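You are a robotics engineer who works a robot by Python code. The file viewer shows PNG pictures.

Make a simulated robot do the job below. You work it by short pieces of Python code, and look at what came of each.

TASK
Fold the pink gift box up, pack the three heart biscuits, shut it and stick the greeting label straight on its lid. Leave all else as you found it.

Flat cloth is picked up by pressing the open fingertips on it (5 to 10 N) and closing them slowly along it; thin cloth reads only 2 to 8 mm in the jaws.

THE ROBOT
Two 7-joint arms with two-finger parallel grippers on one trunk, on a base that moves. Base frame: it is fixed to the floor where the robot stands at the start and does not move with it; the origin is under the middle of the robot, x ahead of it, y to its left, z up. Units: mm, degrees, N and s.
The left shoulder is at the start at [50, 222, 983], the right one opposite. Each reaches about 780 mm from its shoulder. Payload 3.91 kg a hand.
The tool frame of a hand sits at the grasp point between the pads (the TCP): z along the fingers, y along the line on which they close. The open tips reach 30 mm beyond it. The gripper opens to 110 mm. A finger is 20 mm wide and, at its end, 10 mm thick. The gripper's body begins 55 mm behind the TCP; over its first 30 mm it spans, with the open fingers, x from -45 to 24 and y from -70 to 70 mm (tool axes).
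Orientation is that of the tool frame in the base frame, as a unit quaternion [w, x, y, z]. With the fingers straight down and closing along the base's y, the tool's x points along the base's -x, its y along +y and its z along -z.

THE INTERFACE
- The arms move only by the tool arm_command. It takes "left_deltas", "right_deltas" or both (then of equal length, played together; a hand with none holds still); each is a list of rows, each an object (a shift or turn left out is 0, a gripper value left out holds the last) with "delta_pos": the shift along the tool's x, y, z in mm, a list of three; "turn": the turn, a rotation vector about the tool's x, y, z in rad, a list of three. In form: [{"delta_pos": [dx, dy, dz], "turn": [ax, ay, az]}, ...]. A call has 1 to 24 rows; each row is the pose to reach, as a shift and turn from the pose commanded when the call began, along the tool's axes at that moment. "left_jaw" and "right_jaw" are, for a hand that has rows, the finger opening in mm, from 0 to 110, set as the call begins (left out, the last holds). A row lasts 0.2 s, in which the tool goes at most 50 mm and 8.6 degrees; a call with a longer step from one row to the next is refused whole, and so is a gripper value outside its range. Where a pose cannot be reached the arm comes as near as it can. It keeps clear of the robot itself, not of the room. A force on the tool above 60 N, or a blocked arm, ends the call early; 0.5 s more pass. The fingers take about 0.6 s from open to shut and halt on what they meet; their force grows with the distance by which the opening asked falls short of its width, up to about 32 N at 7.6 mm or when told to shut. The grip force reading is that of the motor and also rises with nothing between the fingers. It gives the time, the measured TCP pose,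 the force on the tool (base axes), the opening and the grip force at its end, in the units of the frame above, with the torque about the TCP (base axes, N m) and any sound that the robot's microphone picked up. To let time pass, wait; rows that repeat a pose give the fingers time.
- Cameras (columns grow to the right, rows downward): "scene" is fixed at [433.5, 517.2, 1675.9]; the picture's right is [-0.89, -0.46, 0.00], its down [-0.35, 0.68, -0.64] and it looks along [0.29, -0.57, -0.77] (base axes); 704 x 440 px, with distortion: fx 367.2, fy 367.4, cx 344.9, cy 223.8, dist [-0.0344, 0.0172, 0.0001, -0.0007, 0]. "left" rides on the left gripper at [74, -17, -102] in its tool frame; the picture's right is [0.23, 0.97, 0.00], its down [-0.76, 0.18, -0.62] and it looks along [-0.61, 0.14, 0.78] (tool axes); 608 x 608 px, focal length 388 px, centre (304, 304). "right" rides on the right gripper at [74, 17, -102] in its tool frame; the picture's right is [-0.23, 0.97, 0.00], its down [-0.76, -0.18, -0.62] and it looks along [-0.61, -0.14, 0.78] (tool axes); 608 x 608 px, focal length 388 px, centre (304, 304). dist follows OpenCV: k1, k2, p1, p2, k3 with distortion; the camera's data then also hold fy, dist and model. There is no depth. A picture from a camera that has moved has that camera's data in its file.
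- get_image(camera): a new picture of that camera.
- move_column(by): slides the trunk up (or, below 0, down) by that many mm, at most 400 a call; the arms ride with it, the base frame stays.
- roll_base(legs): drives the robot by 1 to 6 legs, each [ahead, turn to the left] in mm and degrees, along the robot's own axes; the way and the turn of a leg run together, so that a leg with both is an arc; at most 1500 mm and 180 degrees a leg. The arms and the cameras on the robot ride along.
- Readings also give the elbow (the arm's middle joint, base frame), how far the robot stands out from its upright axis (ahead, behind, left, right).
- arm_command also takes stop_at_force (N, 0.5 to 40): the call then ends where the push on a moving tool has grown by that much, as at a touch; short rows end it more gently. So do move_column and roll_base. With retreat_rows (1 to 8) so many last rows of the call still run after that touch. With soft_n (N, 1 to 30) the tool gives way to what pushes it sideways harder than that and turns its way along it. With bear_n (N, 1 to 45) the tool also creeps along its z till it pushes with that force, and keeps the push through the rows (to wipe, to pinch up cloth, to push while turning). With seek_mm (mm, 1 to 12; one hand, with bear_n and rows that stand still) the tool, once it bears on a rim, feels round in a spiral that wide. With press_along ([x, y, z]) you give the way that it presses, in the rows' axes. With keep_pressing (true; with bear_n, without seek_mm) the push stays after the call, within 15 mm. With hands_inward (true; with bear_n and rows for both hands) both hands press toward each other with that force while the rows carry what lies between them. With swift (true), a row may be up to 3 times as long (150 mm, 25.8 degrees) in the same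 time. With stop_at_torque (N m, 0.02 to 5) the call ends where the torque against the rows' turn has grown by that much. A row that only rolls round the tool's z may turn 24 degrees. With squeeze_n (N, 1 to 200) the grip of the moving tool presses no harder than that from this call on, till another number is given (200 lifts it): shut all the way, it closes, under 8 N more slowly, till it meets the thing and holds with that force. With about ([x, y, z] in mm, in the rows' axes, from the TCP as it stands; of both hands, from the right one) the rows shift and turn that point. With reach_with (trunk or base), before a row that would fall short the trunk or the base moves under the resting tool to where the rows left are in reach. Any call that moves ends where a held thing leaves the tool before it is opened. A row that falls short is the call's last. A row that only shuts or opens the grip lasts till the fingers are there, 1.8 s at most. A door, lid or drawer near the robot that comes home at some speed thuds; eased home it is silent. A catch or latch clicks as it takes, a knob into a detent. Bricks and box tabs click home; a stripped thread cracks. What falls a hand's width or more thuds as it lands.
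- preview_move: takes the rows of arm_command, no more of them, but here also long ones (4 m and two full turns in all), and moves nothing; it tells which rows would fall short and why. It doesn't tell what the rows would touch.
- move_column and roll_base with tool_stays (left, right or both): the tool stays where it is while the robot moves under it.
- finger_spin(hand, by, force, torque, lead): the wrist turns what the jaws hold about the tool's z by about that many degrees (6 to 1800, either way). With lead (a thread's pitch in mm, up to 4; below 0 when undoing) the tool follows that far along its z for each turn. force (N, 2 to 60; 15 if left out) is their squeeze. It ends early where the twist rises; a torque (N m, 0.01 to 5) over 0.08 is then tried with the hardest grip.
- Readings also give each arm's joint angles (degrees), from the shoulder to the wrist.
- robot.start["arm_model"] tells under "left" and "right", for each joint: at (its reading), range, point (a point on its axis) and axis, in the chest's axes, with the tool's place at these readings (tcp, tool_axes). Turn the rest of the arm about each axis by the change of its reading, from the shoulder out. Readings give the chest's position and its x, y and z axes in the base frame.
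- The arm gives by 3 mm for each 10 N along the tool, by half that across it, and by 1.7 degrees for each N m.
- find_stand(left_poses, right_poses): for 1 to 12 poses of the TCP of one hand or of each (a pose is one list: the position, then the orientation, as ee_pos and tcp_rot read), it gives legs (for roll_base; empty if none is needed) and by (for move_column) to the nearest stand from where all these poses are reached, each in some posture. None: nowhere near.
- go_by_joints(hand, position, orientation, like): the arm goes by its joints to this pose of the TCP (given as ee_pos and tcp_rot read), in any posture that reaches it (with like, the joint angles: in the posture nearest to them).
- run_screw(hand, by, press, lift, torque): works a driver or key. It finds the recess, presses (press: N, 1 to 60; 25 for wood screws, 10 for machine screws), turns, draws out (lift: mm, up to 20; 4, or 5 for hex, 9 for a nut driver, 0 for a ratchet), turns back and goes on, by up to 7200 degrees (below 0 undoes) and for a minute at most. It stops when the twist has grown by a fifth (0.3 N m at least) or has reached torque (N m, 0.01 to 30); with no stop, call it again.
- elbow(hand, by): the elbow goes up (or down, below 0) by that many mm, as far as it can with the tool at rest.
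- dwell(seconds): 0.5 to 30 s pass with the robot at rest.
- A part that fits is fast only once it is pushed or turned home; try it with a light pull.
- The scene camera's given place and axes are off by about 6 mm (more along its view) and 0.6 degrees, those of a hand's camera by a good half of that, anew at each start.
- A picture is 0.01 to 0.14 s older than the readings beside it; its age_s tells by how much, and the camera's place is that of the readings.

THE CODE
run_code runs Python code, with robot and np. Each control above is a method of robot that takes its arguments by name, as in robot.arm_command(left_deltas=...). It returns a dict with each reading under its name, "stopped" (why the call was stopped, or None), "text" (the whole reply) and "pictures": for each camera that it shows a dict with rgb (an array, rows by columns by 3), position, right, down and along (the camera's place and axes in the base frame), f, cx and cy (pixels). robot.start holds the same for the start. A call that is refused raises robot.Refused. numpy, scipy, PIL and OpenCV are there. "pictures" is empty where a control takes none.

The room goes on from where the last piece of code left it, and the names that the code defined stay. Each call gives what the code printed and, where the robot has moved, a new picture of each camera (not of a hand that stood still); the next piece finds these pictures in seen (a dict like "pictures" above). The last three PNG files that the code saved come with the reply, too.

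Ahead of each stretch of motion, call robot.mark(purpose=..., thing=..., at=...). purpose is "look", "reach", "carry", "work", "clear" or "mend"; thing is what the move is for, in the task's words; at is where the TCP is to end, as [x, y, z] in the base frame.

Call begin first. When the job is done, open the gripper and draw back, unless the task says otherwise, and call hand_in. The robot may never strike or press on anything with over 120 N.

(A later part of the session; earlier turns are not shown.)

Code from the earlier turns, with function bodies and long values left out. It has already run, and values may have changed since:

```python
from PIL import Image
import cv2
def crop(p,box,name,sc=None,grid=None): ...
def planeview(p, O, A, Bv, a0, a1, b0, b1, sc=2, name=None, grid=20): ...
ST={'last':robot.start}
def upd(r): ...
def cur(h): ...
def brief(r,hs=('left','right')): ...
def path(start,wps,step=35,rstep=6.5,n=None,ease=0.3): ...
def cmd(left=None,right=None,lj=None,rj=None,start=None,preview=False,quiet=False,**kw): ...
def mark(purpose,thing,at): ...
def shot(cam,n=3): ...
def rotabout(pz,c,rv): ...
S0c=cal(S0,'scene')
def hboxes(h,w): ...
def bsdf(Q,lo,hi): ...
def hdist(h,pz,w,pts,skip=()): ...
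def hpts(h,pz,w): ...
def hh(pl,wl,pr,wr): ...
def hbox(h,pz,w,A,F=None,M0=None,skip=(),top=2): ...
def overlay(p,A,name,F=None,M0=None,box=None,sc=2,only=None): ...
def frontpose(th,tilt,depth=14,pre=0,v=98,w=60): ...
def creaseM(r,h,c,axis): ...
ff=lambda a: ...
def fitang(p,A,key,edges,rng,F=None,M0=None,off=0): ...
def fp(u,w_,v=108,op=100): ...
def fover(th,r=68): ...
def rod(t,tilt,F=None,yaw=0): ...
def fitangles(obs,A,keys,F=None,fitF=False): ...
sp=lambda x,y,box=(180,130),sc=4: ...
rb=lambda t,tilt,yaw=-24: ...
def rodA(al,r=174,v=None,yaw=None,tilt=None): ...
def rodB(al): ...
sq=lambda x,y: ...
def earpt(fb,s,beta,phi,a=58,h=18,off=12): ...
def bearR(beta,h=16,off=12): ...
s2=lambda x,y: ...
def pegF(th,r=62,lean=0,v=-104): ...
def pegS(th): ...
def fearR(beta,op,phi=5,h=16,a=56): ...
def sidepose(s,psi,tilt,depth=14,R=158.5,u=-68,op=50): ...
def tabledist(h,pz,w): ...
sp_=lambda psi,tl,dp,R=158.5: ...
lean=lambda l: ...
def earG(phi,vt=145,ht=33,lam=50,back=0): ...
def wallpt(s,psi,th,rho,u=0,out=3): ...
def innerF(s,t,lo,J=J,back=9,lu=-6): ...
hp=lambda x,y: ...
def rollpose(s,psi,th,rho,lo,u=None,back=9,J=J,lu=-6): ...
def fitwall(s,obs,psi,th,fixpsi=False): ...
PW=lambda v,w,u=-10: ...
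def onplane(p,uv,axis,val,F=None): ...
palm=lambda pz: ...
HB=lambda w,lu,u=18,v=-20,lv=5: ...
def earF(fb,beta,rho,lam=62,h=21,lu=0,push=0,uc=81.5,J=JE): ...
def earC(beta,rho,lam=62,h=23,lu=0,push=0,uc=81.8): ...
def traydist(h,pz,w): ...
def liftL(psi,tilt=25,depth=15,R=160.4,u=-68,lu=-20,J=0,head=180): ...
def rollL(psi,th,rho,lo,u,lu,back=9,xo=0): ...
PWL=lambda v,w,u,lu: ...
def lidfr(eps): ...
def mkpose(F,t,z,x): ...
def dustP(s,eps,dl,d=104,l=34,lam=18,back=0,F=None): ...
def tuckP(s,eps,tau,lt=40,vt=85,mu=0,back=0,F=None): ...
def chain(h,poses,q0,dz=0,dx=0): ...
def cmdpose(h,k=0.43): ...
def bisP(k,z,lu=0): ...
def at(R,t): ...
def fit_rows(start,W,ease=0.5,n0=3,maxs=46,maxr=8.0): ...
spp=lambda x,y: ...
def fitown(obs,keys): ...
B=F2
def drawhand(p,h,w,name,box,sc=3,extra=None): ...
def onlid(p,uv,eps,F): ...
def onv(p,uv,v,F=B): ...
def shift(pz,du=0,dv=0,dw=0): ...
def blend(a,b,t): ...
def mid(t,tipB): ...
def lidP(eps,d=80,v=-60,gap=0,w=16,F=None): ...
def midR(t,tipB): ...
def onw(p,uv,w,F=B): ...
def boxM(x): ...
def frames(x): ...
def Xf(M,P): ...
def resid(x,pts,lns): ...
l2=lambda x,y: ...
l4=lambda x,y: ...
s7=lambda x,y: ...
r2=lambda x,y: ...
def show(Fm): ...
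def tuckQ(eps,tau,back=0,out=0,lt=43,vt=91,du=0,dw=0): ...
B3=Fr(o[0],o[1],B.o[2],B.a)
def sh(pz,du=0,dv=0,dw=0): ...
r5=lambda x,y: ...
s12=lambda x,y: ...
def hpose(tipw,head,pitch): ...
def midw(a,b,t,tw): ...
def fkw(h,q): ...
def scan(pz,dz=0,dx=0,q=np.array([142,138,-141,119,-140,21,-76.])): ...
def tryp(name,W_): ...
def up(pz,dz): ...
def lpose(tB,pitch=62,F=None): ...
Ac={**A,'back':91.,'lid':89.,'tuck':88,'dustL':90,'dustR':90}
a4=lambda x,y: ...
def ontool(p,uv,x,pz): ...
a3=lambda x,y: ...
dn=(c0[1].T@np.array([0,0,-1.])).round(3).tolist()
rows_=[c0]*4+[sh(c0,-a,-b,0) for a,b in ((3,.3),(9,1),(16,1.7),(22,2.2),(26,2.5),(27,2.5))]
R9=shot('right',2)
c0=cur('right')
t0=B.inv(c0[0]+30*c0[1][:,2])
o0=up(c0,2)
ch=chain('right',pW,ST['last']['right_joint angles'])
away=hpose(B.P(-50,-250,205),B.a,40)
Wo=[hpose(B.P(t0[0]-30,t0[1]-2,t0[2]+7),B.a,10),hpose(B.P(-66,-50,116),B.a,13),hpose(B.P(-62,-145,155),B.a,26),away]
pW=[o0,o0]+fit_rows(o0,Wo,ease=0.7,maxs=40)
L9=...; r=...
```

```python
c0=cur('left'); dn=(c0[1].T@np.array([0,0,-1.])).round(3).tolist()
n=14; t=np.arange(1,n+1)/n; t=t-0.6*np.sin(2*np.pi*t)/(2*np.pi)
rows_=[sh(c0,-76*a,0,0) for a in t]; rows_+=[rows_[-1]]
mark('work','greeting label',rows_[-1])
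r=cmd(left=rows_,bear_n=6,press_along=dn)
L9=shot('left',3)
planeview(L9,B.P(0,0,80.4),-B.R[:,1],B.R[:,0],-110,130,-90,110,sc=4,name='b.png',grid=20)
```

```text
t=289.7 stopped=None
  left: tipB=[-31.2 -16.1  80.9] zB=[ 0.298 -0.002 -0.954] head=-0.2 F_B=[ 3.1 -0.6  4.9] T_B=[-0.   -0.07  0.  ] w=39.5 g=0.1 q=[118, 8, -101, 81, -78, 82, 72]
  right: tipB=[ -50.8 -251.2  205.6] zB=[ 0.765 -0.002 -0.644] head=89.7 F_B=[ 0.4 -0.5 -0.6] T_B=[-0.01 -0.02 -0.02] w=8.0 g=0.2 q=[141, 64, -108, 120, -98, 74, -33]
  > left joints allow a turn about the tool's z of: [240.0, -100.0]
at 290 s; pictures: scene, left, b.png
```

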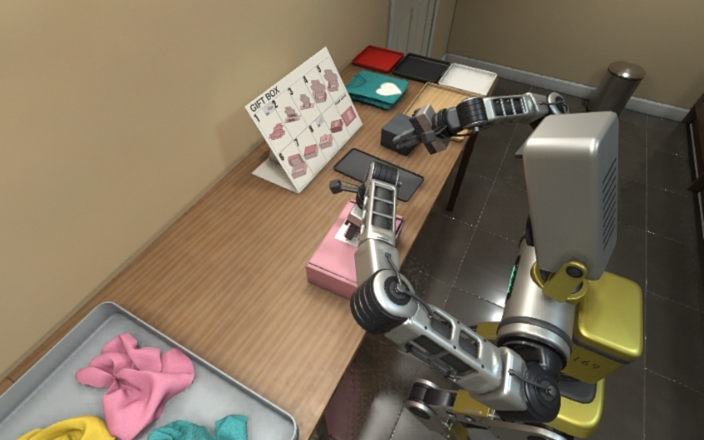

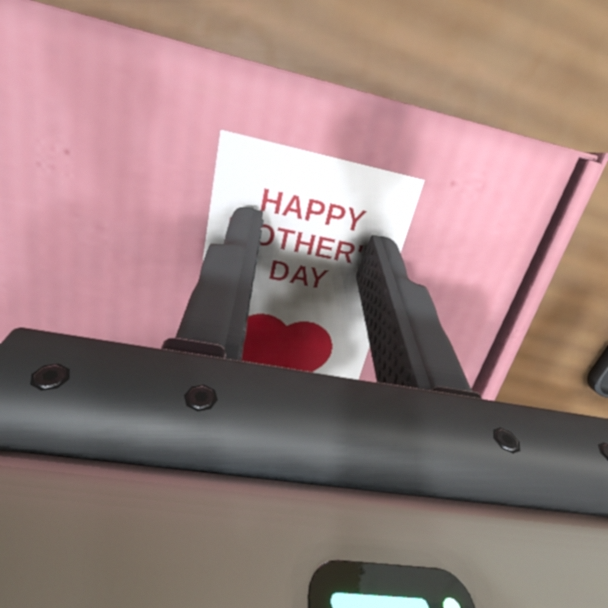

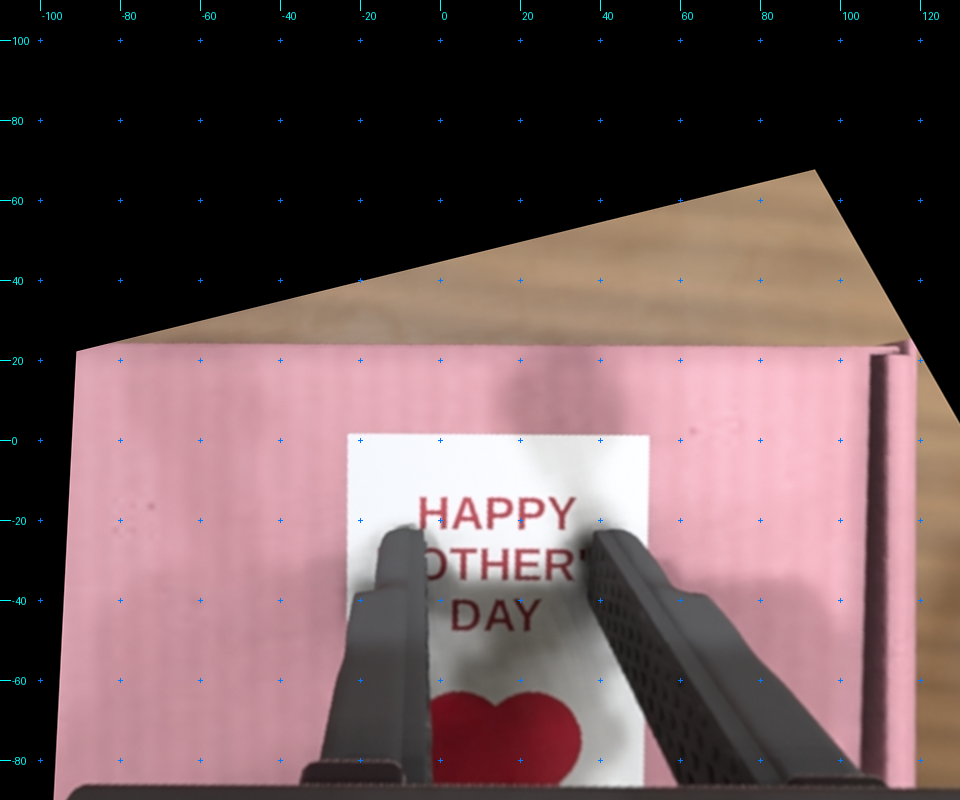

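```python
c0=cur('left'); t0=B.inv(c0[0]+30*c0[1][:,2]); vL=-15.0
us=[-51,-69,-87,-103]; depth=73.5
mark('work','greeting label',lpose([us[-1],vL,77],90))
rows_=[lpose([t0[0]-1,t0[1],87],75),lpose([t0[0]-8,vL,90],81),lpose([us[0]+3,vL,88],87),lpose([us[0],vL,82],90),lpose([us[0],vL,depth+2],90),lpose([us[0],vL,depth],90)]
r=cmd(left=rows_); last=rows_[-1]
for u0,u1 in zip(us,us[1:]):
    Fz=ST['last']['left_force'][2] if 'left_force' in ST['last'] else None
    if Fz is not None: depth-=float(np.clip((9-Fz)*0.45,-2,2))
    depth-=0.35
    rows_=[lpose([u0,vL,84],90),lpose([u0-6,vL,87],90),lpose([u1+2,vL,85],90),lpose([u1,vL,depth+3],90),lpose([u1,vL,depth],90)]
    r=cmd(left=rows_,start={'left':last}); last=rows_[-1]
L9=shot('left',3)
planeview(L9,B.P(0,0,79),-B.R[:,1],B.R[:,0],-110,130,-150,50,sc=4,name='b.png',grid=20)
```

```text
t=291.1 stopped=None
  left: tipB=[-51.5 -14.4  77.9] zB=[-0.004  0.    -1.   ] head=0.3 F_B=[ 0.   0.7 12.6] T_B=[-0.01 -0.13 -0.02] w=39.5 g=0.0 q=[113, 4, -98, 67, -66, 94, 63]
  right: tipB=[ -51.3 -250.8  206. ] zB=[ 0.765 -0.001 -0.644] head=89.8 F_B=[-0.3 -0.1  0.1] T_B=[-0.02  0.   -0.01] w=8.0 g=0.1 q=[141, 64, -108, 120, -98, 74, -33]
  > left joints allow a turn about the tool's z of: [230.0, -130.0]
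t=292.3 stopped=None
  left: tipB=[-69.7 -14.1  76.7] zB=[-0.002  0.    -1.   ] head=0.5 F_B=[ 1.5  0.9 11.8] T_B=[-0.02 -0.16 -0.04] w=39.7 g=0.0 q=[114, 6, -98, 72, -66, 93, 67]
  right: tipB=[ -51.7 -250.7  204.6] zB=[ 0.765 -0.001 -0.644] head=89.8 F_B=[ 0.3 -0.1  1.1] T_B=[ 0.02 -0.01 -0.01] w=8.0 g=0.0 q=[141, 64, -108, 120, -98, 74, -33]
  > left joints allow a turn about the tool's z of: [240.0, -130.0]
t=293.5 stopped=None
  left: tipB=[-86.5 -14.2  77.1] zB=[-0.002  0.    -1.   ] head=0.5 F_B=[-0.9  1.6 11.6] T_B=[ 0.04 -0.08  0.04] w=39.7 g=0.1 q=[114, 8, -97, 78, -66, 92, 71]
  right: tipB=[ -51.6 -250.5  204.5] zB=[ 0.765 -0.001 -0.644] head=89.8 F_B=[-0.7 -1.   0. ] T_B=[ 0.02  0.01 -0.06] w=8.0 g=0.0 q=[141, 64, -108, 120, -98, 74, -33]
  > left joints allow a turn about the tool's z of: [240.0, -130.0]
t=294.7 stopped=None
  left: tipB=[-101.4  -15.6   76.7] zB=[-0.002  0.    -1.   ] head=0.3 F_B=[ 0.7 -0.9 10.6] T_B=[ 0.02 -0.12  0.01] w=39.7 g=0.0 q=[115, 8, -96, 82, -65, 91, 74]
  right: tipB=[ -51.4 -250.9  204.3] zB=[ 0.765 -0.001 -0.644] head=89.8 F_B=[ 0.1 -0.4 -0.2] T_B=[-0.01 -0.04  0.01] w=8.0 g=0.1 q=[141, 64, -108, 120, -98, 74, -33]
  > left joints allow a turn about the tool's z of: [250.0, -130.0]
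at 295 s; pictures: scene, left, b.png
```

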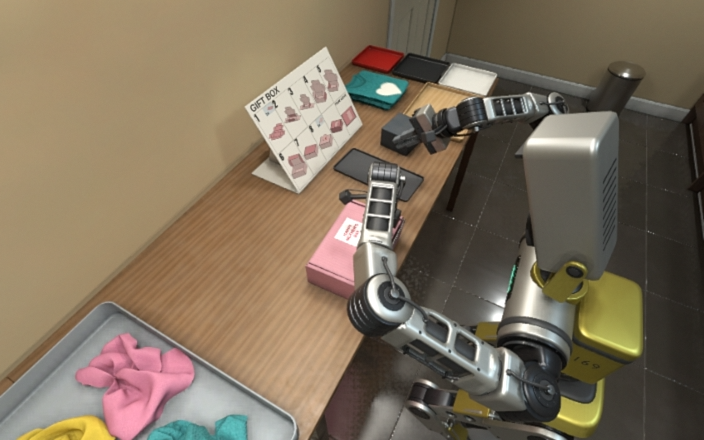

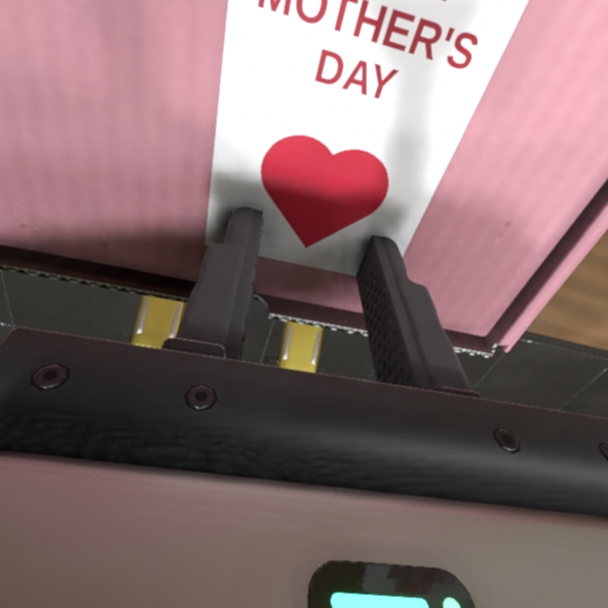

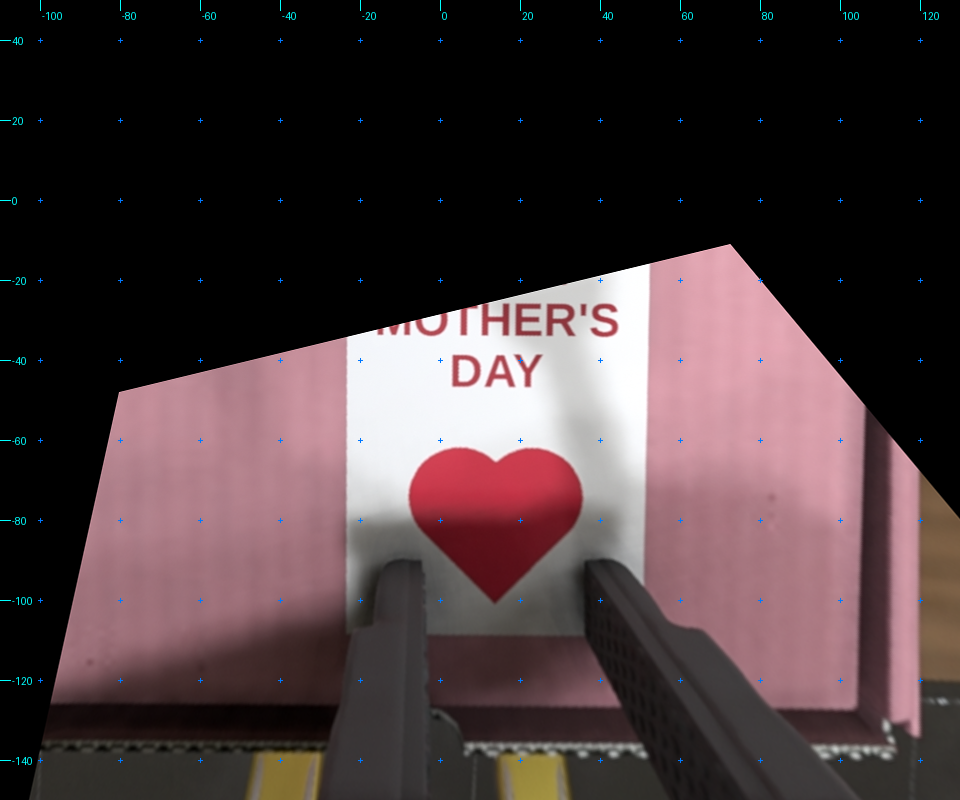

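```python
endL=lpose([-50,140,245],78); endL=rotabout(endL,endL[0],B.R[:,0]*-14)
l1=lpose([-103,-13,112],89)
pE=fit_rows(l1,[at(blend(l1[1],endL[1],.45),B.P(-85,45,190)),endL],ease=0.7,maxs=42)
cR=cur('right'); endR=sh(cR,-20,-20,25); pE2=path(cR,[endR],n=len(pE),ease=0.7)
print(B.R.T@endL[1][:,2],chain('left',[endL],ST['last']['left_joint angles']),chain('right',[endR],ST['last']['right_joint angles']))
mark('clear','greeting label',endL)
r=cmd(left=[lpose([-103,vL,88],90),l1],start={'left':last},quiet=True)
r=cmd(left=pE,right=pE2,lj=100,rj=100,start={'left':l1})
r=upd(robot.dwell(seconds=2)); brief(r)
L9=shot('left',3); S9=shot('scene',4)
planeview(L9,B.P(0,0,80),-B.R[:,1],B.R[:,0],-150,150,-170,50,sc=3,name='b.png',grid=20); crop(S9,(285,180,420,315),'a.png',7)
```

```text
[ 0.20791169 -0.23663532 -0.94909244] [([135, 33, -101, 78, -56, 93, 51], np.float64(0.0), 22, 6)] [([128, 68, -86, 120, -97, 85, -39], np.float64(0.0), 23, 4)]
t=297.8 stopped=None
  left: tipB=[-51.1 134.1 245.2] zB=[ 0.204 -0.235 -0.95 ] head=2.8 F_B=[0.9 0.2 0.7] T_B=[-0.   -0.01 -0.01] w=99.6 g=0.0 q=[126, 33, -87, 78, -64, 99, 55]
  right: tipB=[ -69.1 -270.2  228.4] zB=[ 0.764  0.001 -0.645] head=90.0 F_B=[ 1.1 -0.  -0.6] T_B=[-0.   -0.02  0.02] w=99.4 g=0.1 q=[144, 68, -105, 120, -94, 78, -39]
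  > left joints allow a turn about the tool's z of: [230.0, -140.0]
  > right joints allow a turn about the tool's z of: [210.0, -130.0]
t=299.8 stopped=None
  left: tipB=[-50.8 134.2 245.2] zB=[ 0.202 -0.233 -0.951] head=2.8 F_B=[-0.6 -0.1  0.1] T_B=[0.   0.01 0.02] w=99.6 g=0.1 q=[126, 33, -87, 78, -64, 99, 54]
  right: tipB=[ -69.3 -270.   228.4] zB=[ 0.763 -0.    -0.646] head=89.9 F_B=[ 0.1  0.4 -0.5] T_B=[0.01 0.01 0.02] w=99.4 g=0.0 q=[144, 68, -105, 120, -94, 78, -39]
at 300 s; pictures: scene, right, left, b.png, a.png
```

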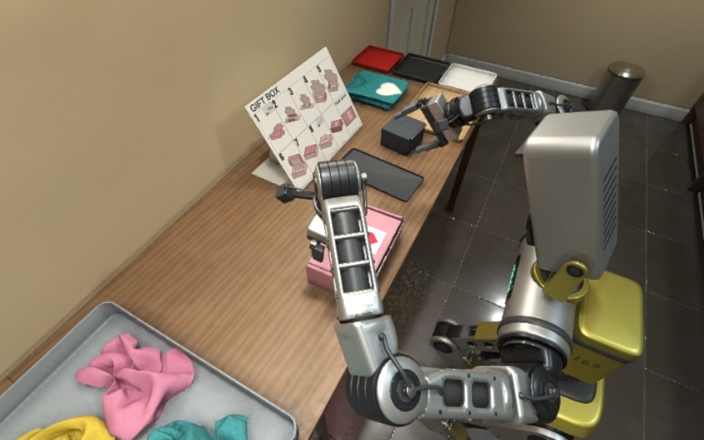

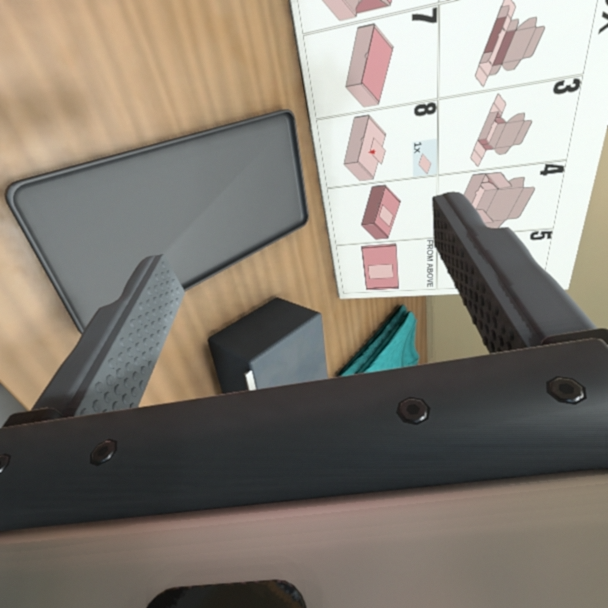

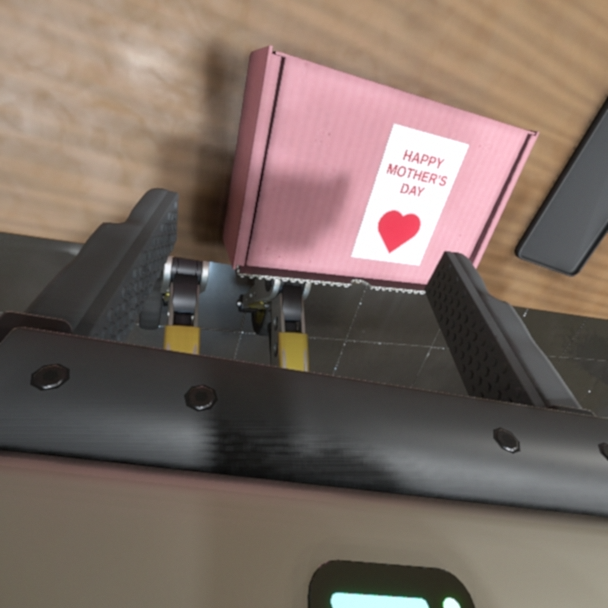

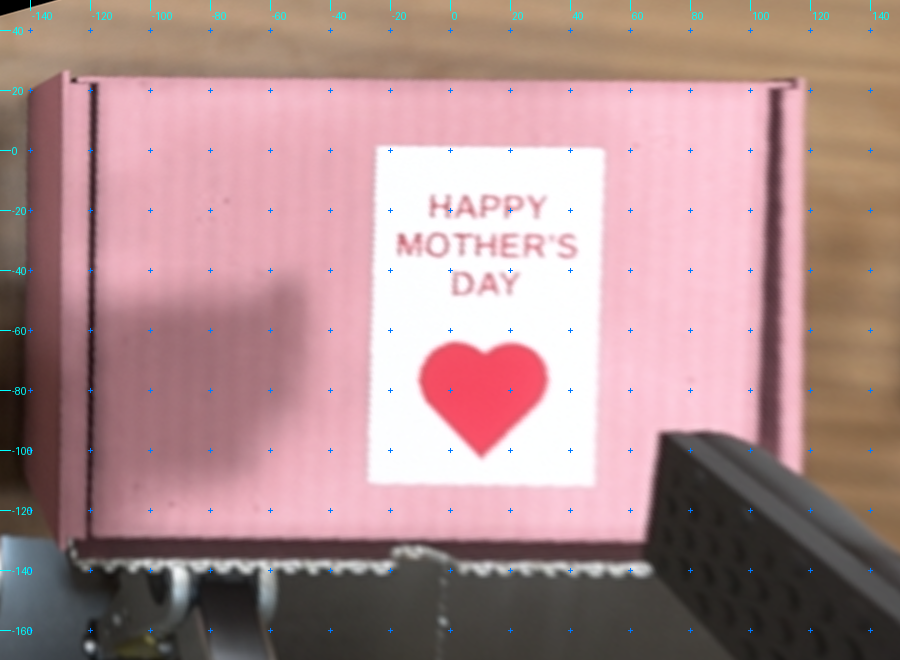

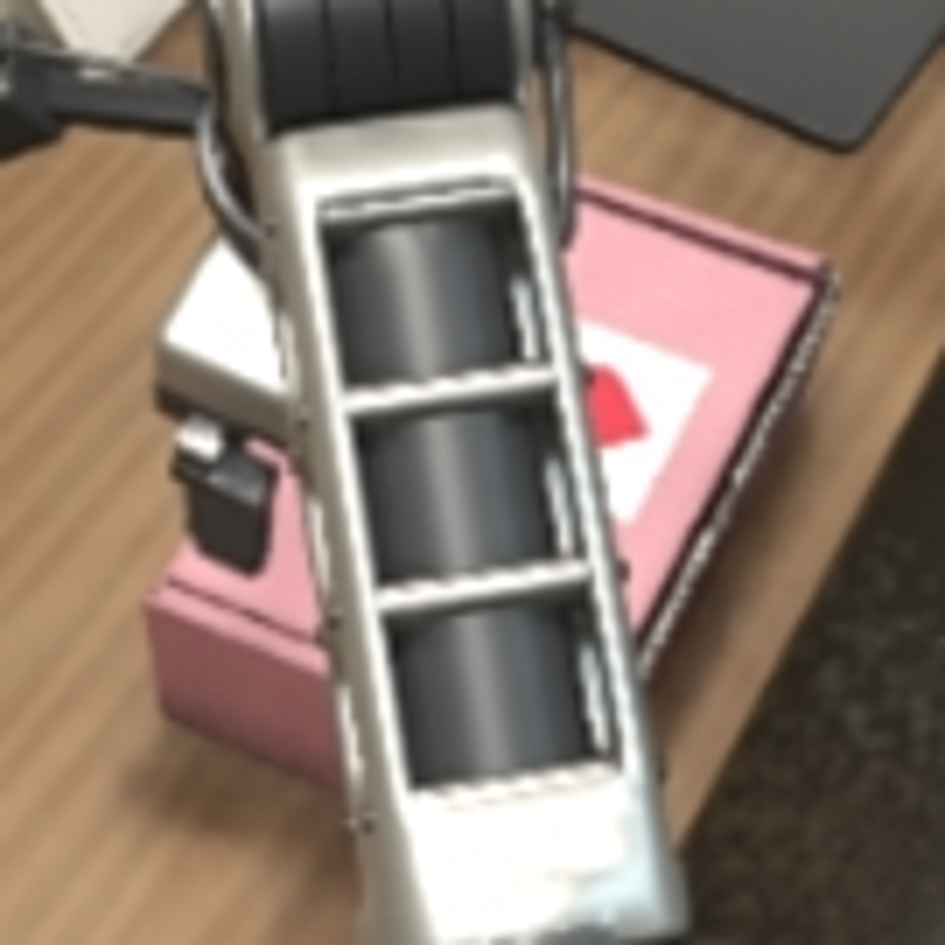

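```python
sc=4; im=planeview(L9,B.P(0,0,78.5),-B.R[:,1],B.R[:,0],-150,150,-170,50,sc=sc).astype(float)
def edge(ch,a0,a1,b0,b1,horiz):
    g=cv2.GaussianBlur(im[...,ch] if ch is not None else im.sum(2),(0,0),1.5); r0,r1=int((50-b1)*sc),int((50-b0)*sc); c0_,c1_=int((a0+150)*sc),int((a1+150)*sc)
    sub=g[r0:r1,c0_:c1_]; d=np.abs(np.diff(sub,axis=0 if horiz else 1)); i=d.argmax(0 if horiz else 1); k=np.polyfit(np.arange(len(i)),i,1)
    return round(float(np.degrees(np.arctan(k[0]))),2), round(float((b1-i.mean()/sc) if horiz else (a0+i.mean()/sc)),1)
print('label far',edge(1,-20,45,-6,8,True),'near',edge(1,-22,42,-118,-106,True),'left',edge(1,-33,-21,-105,-5,False),'right',edge(1,45,58,-105,-5,False))
print('lid back',edge(2,-100,95,17,30,True),'front',edge(0,-100,55,-134,-122,True))
Image.fromarray(np.vstack([S0c['rgb'],S9['rgb']])).resize((1056,1320),Image.BICUBIC).save('a.png')
```

```text
label far (0.48, 1.3) near (0.71, -111.9) left (-1.49, -25.4) right (-1.8, 50.8)
lid back (0.45, 23.7) front (0.53, -130.2)
at 300 s; pictures: a.png
```

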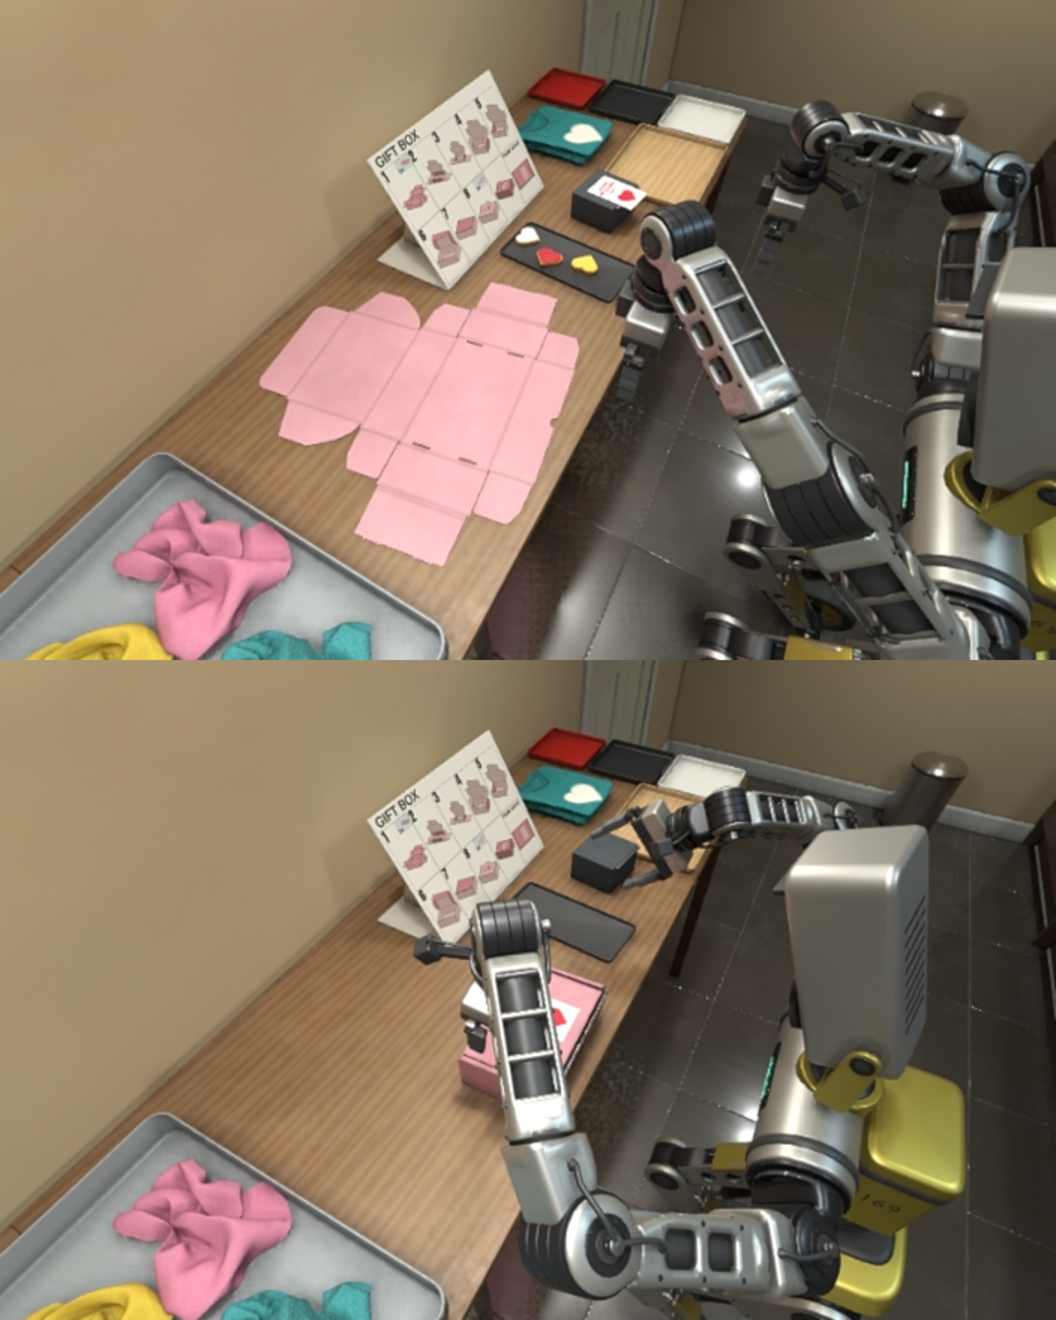

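Request:
hand_in()

```text
Handed in.
```

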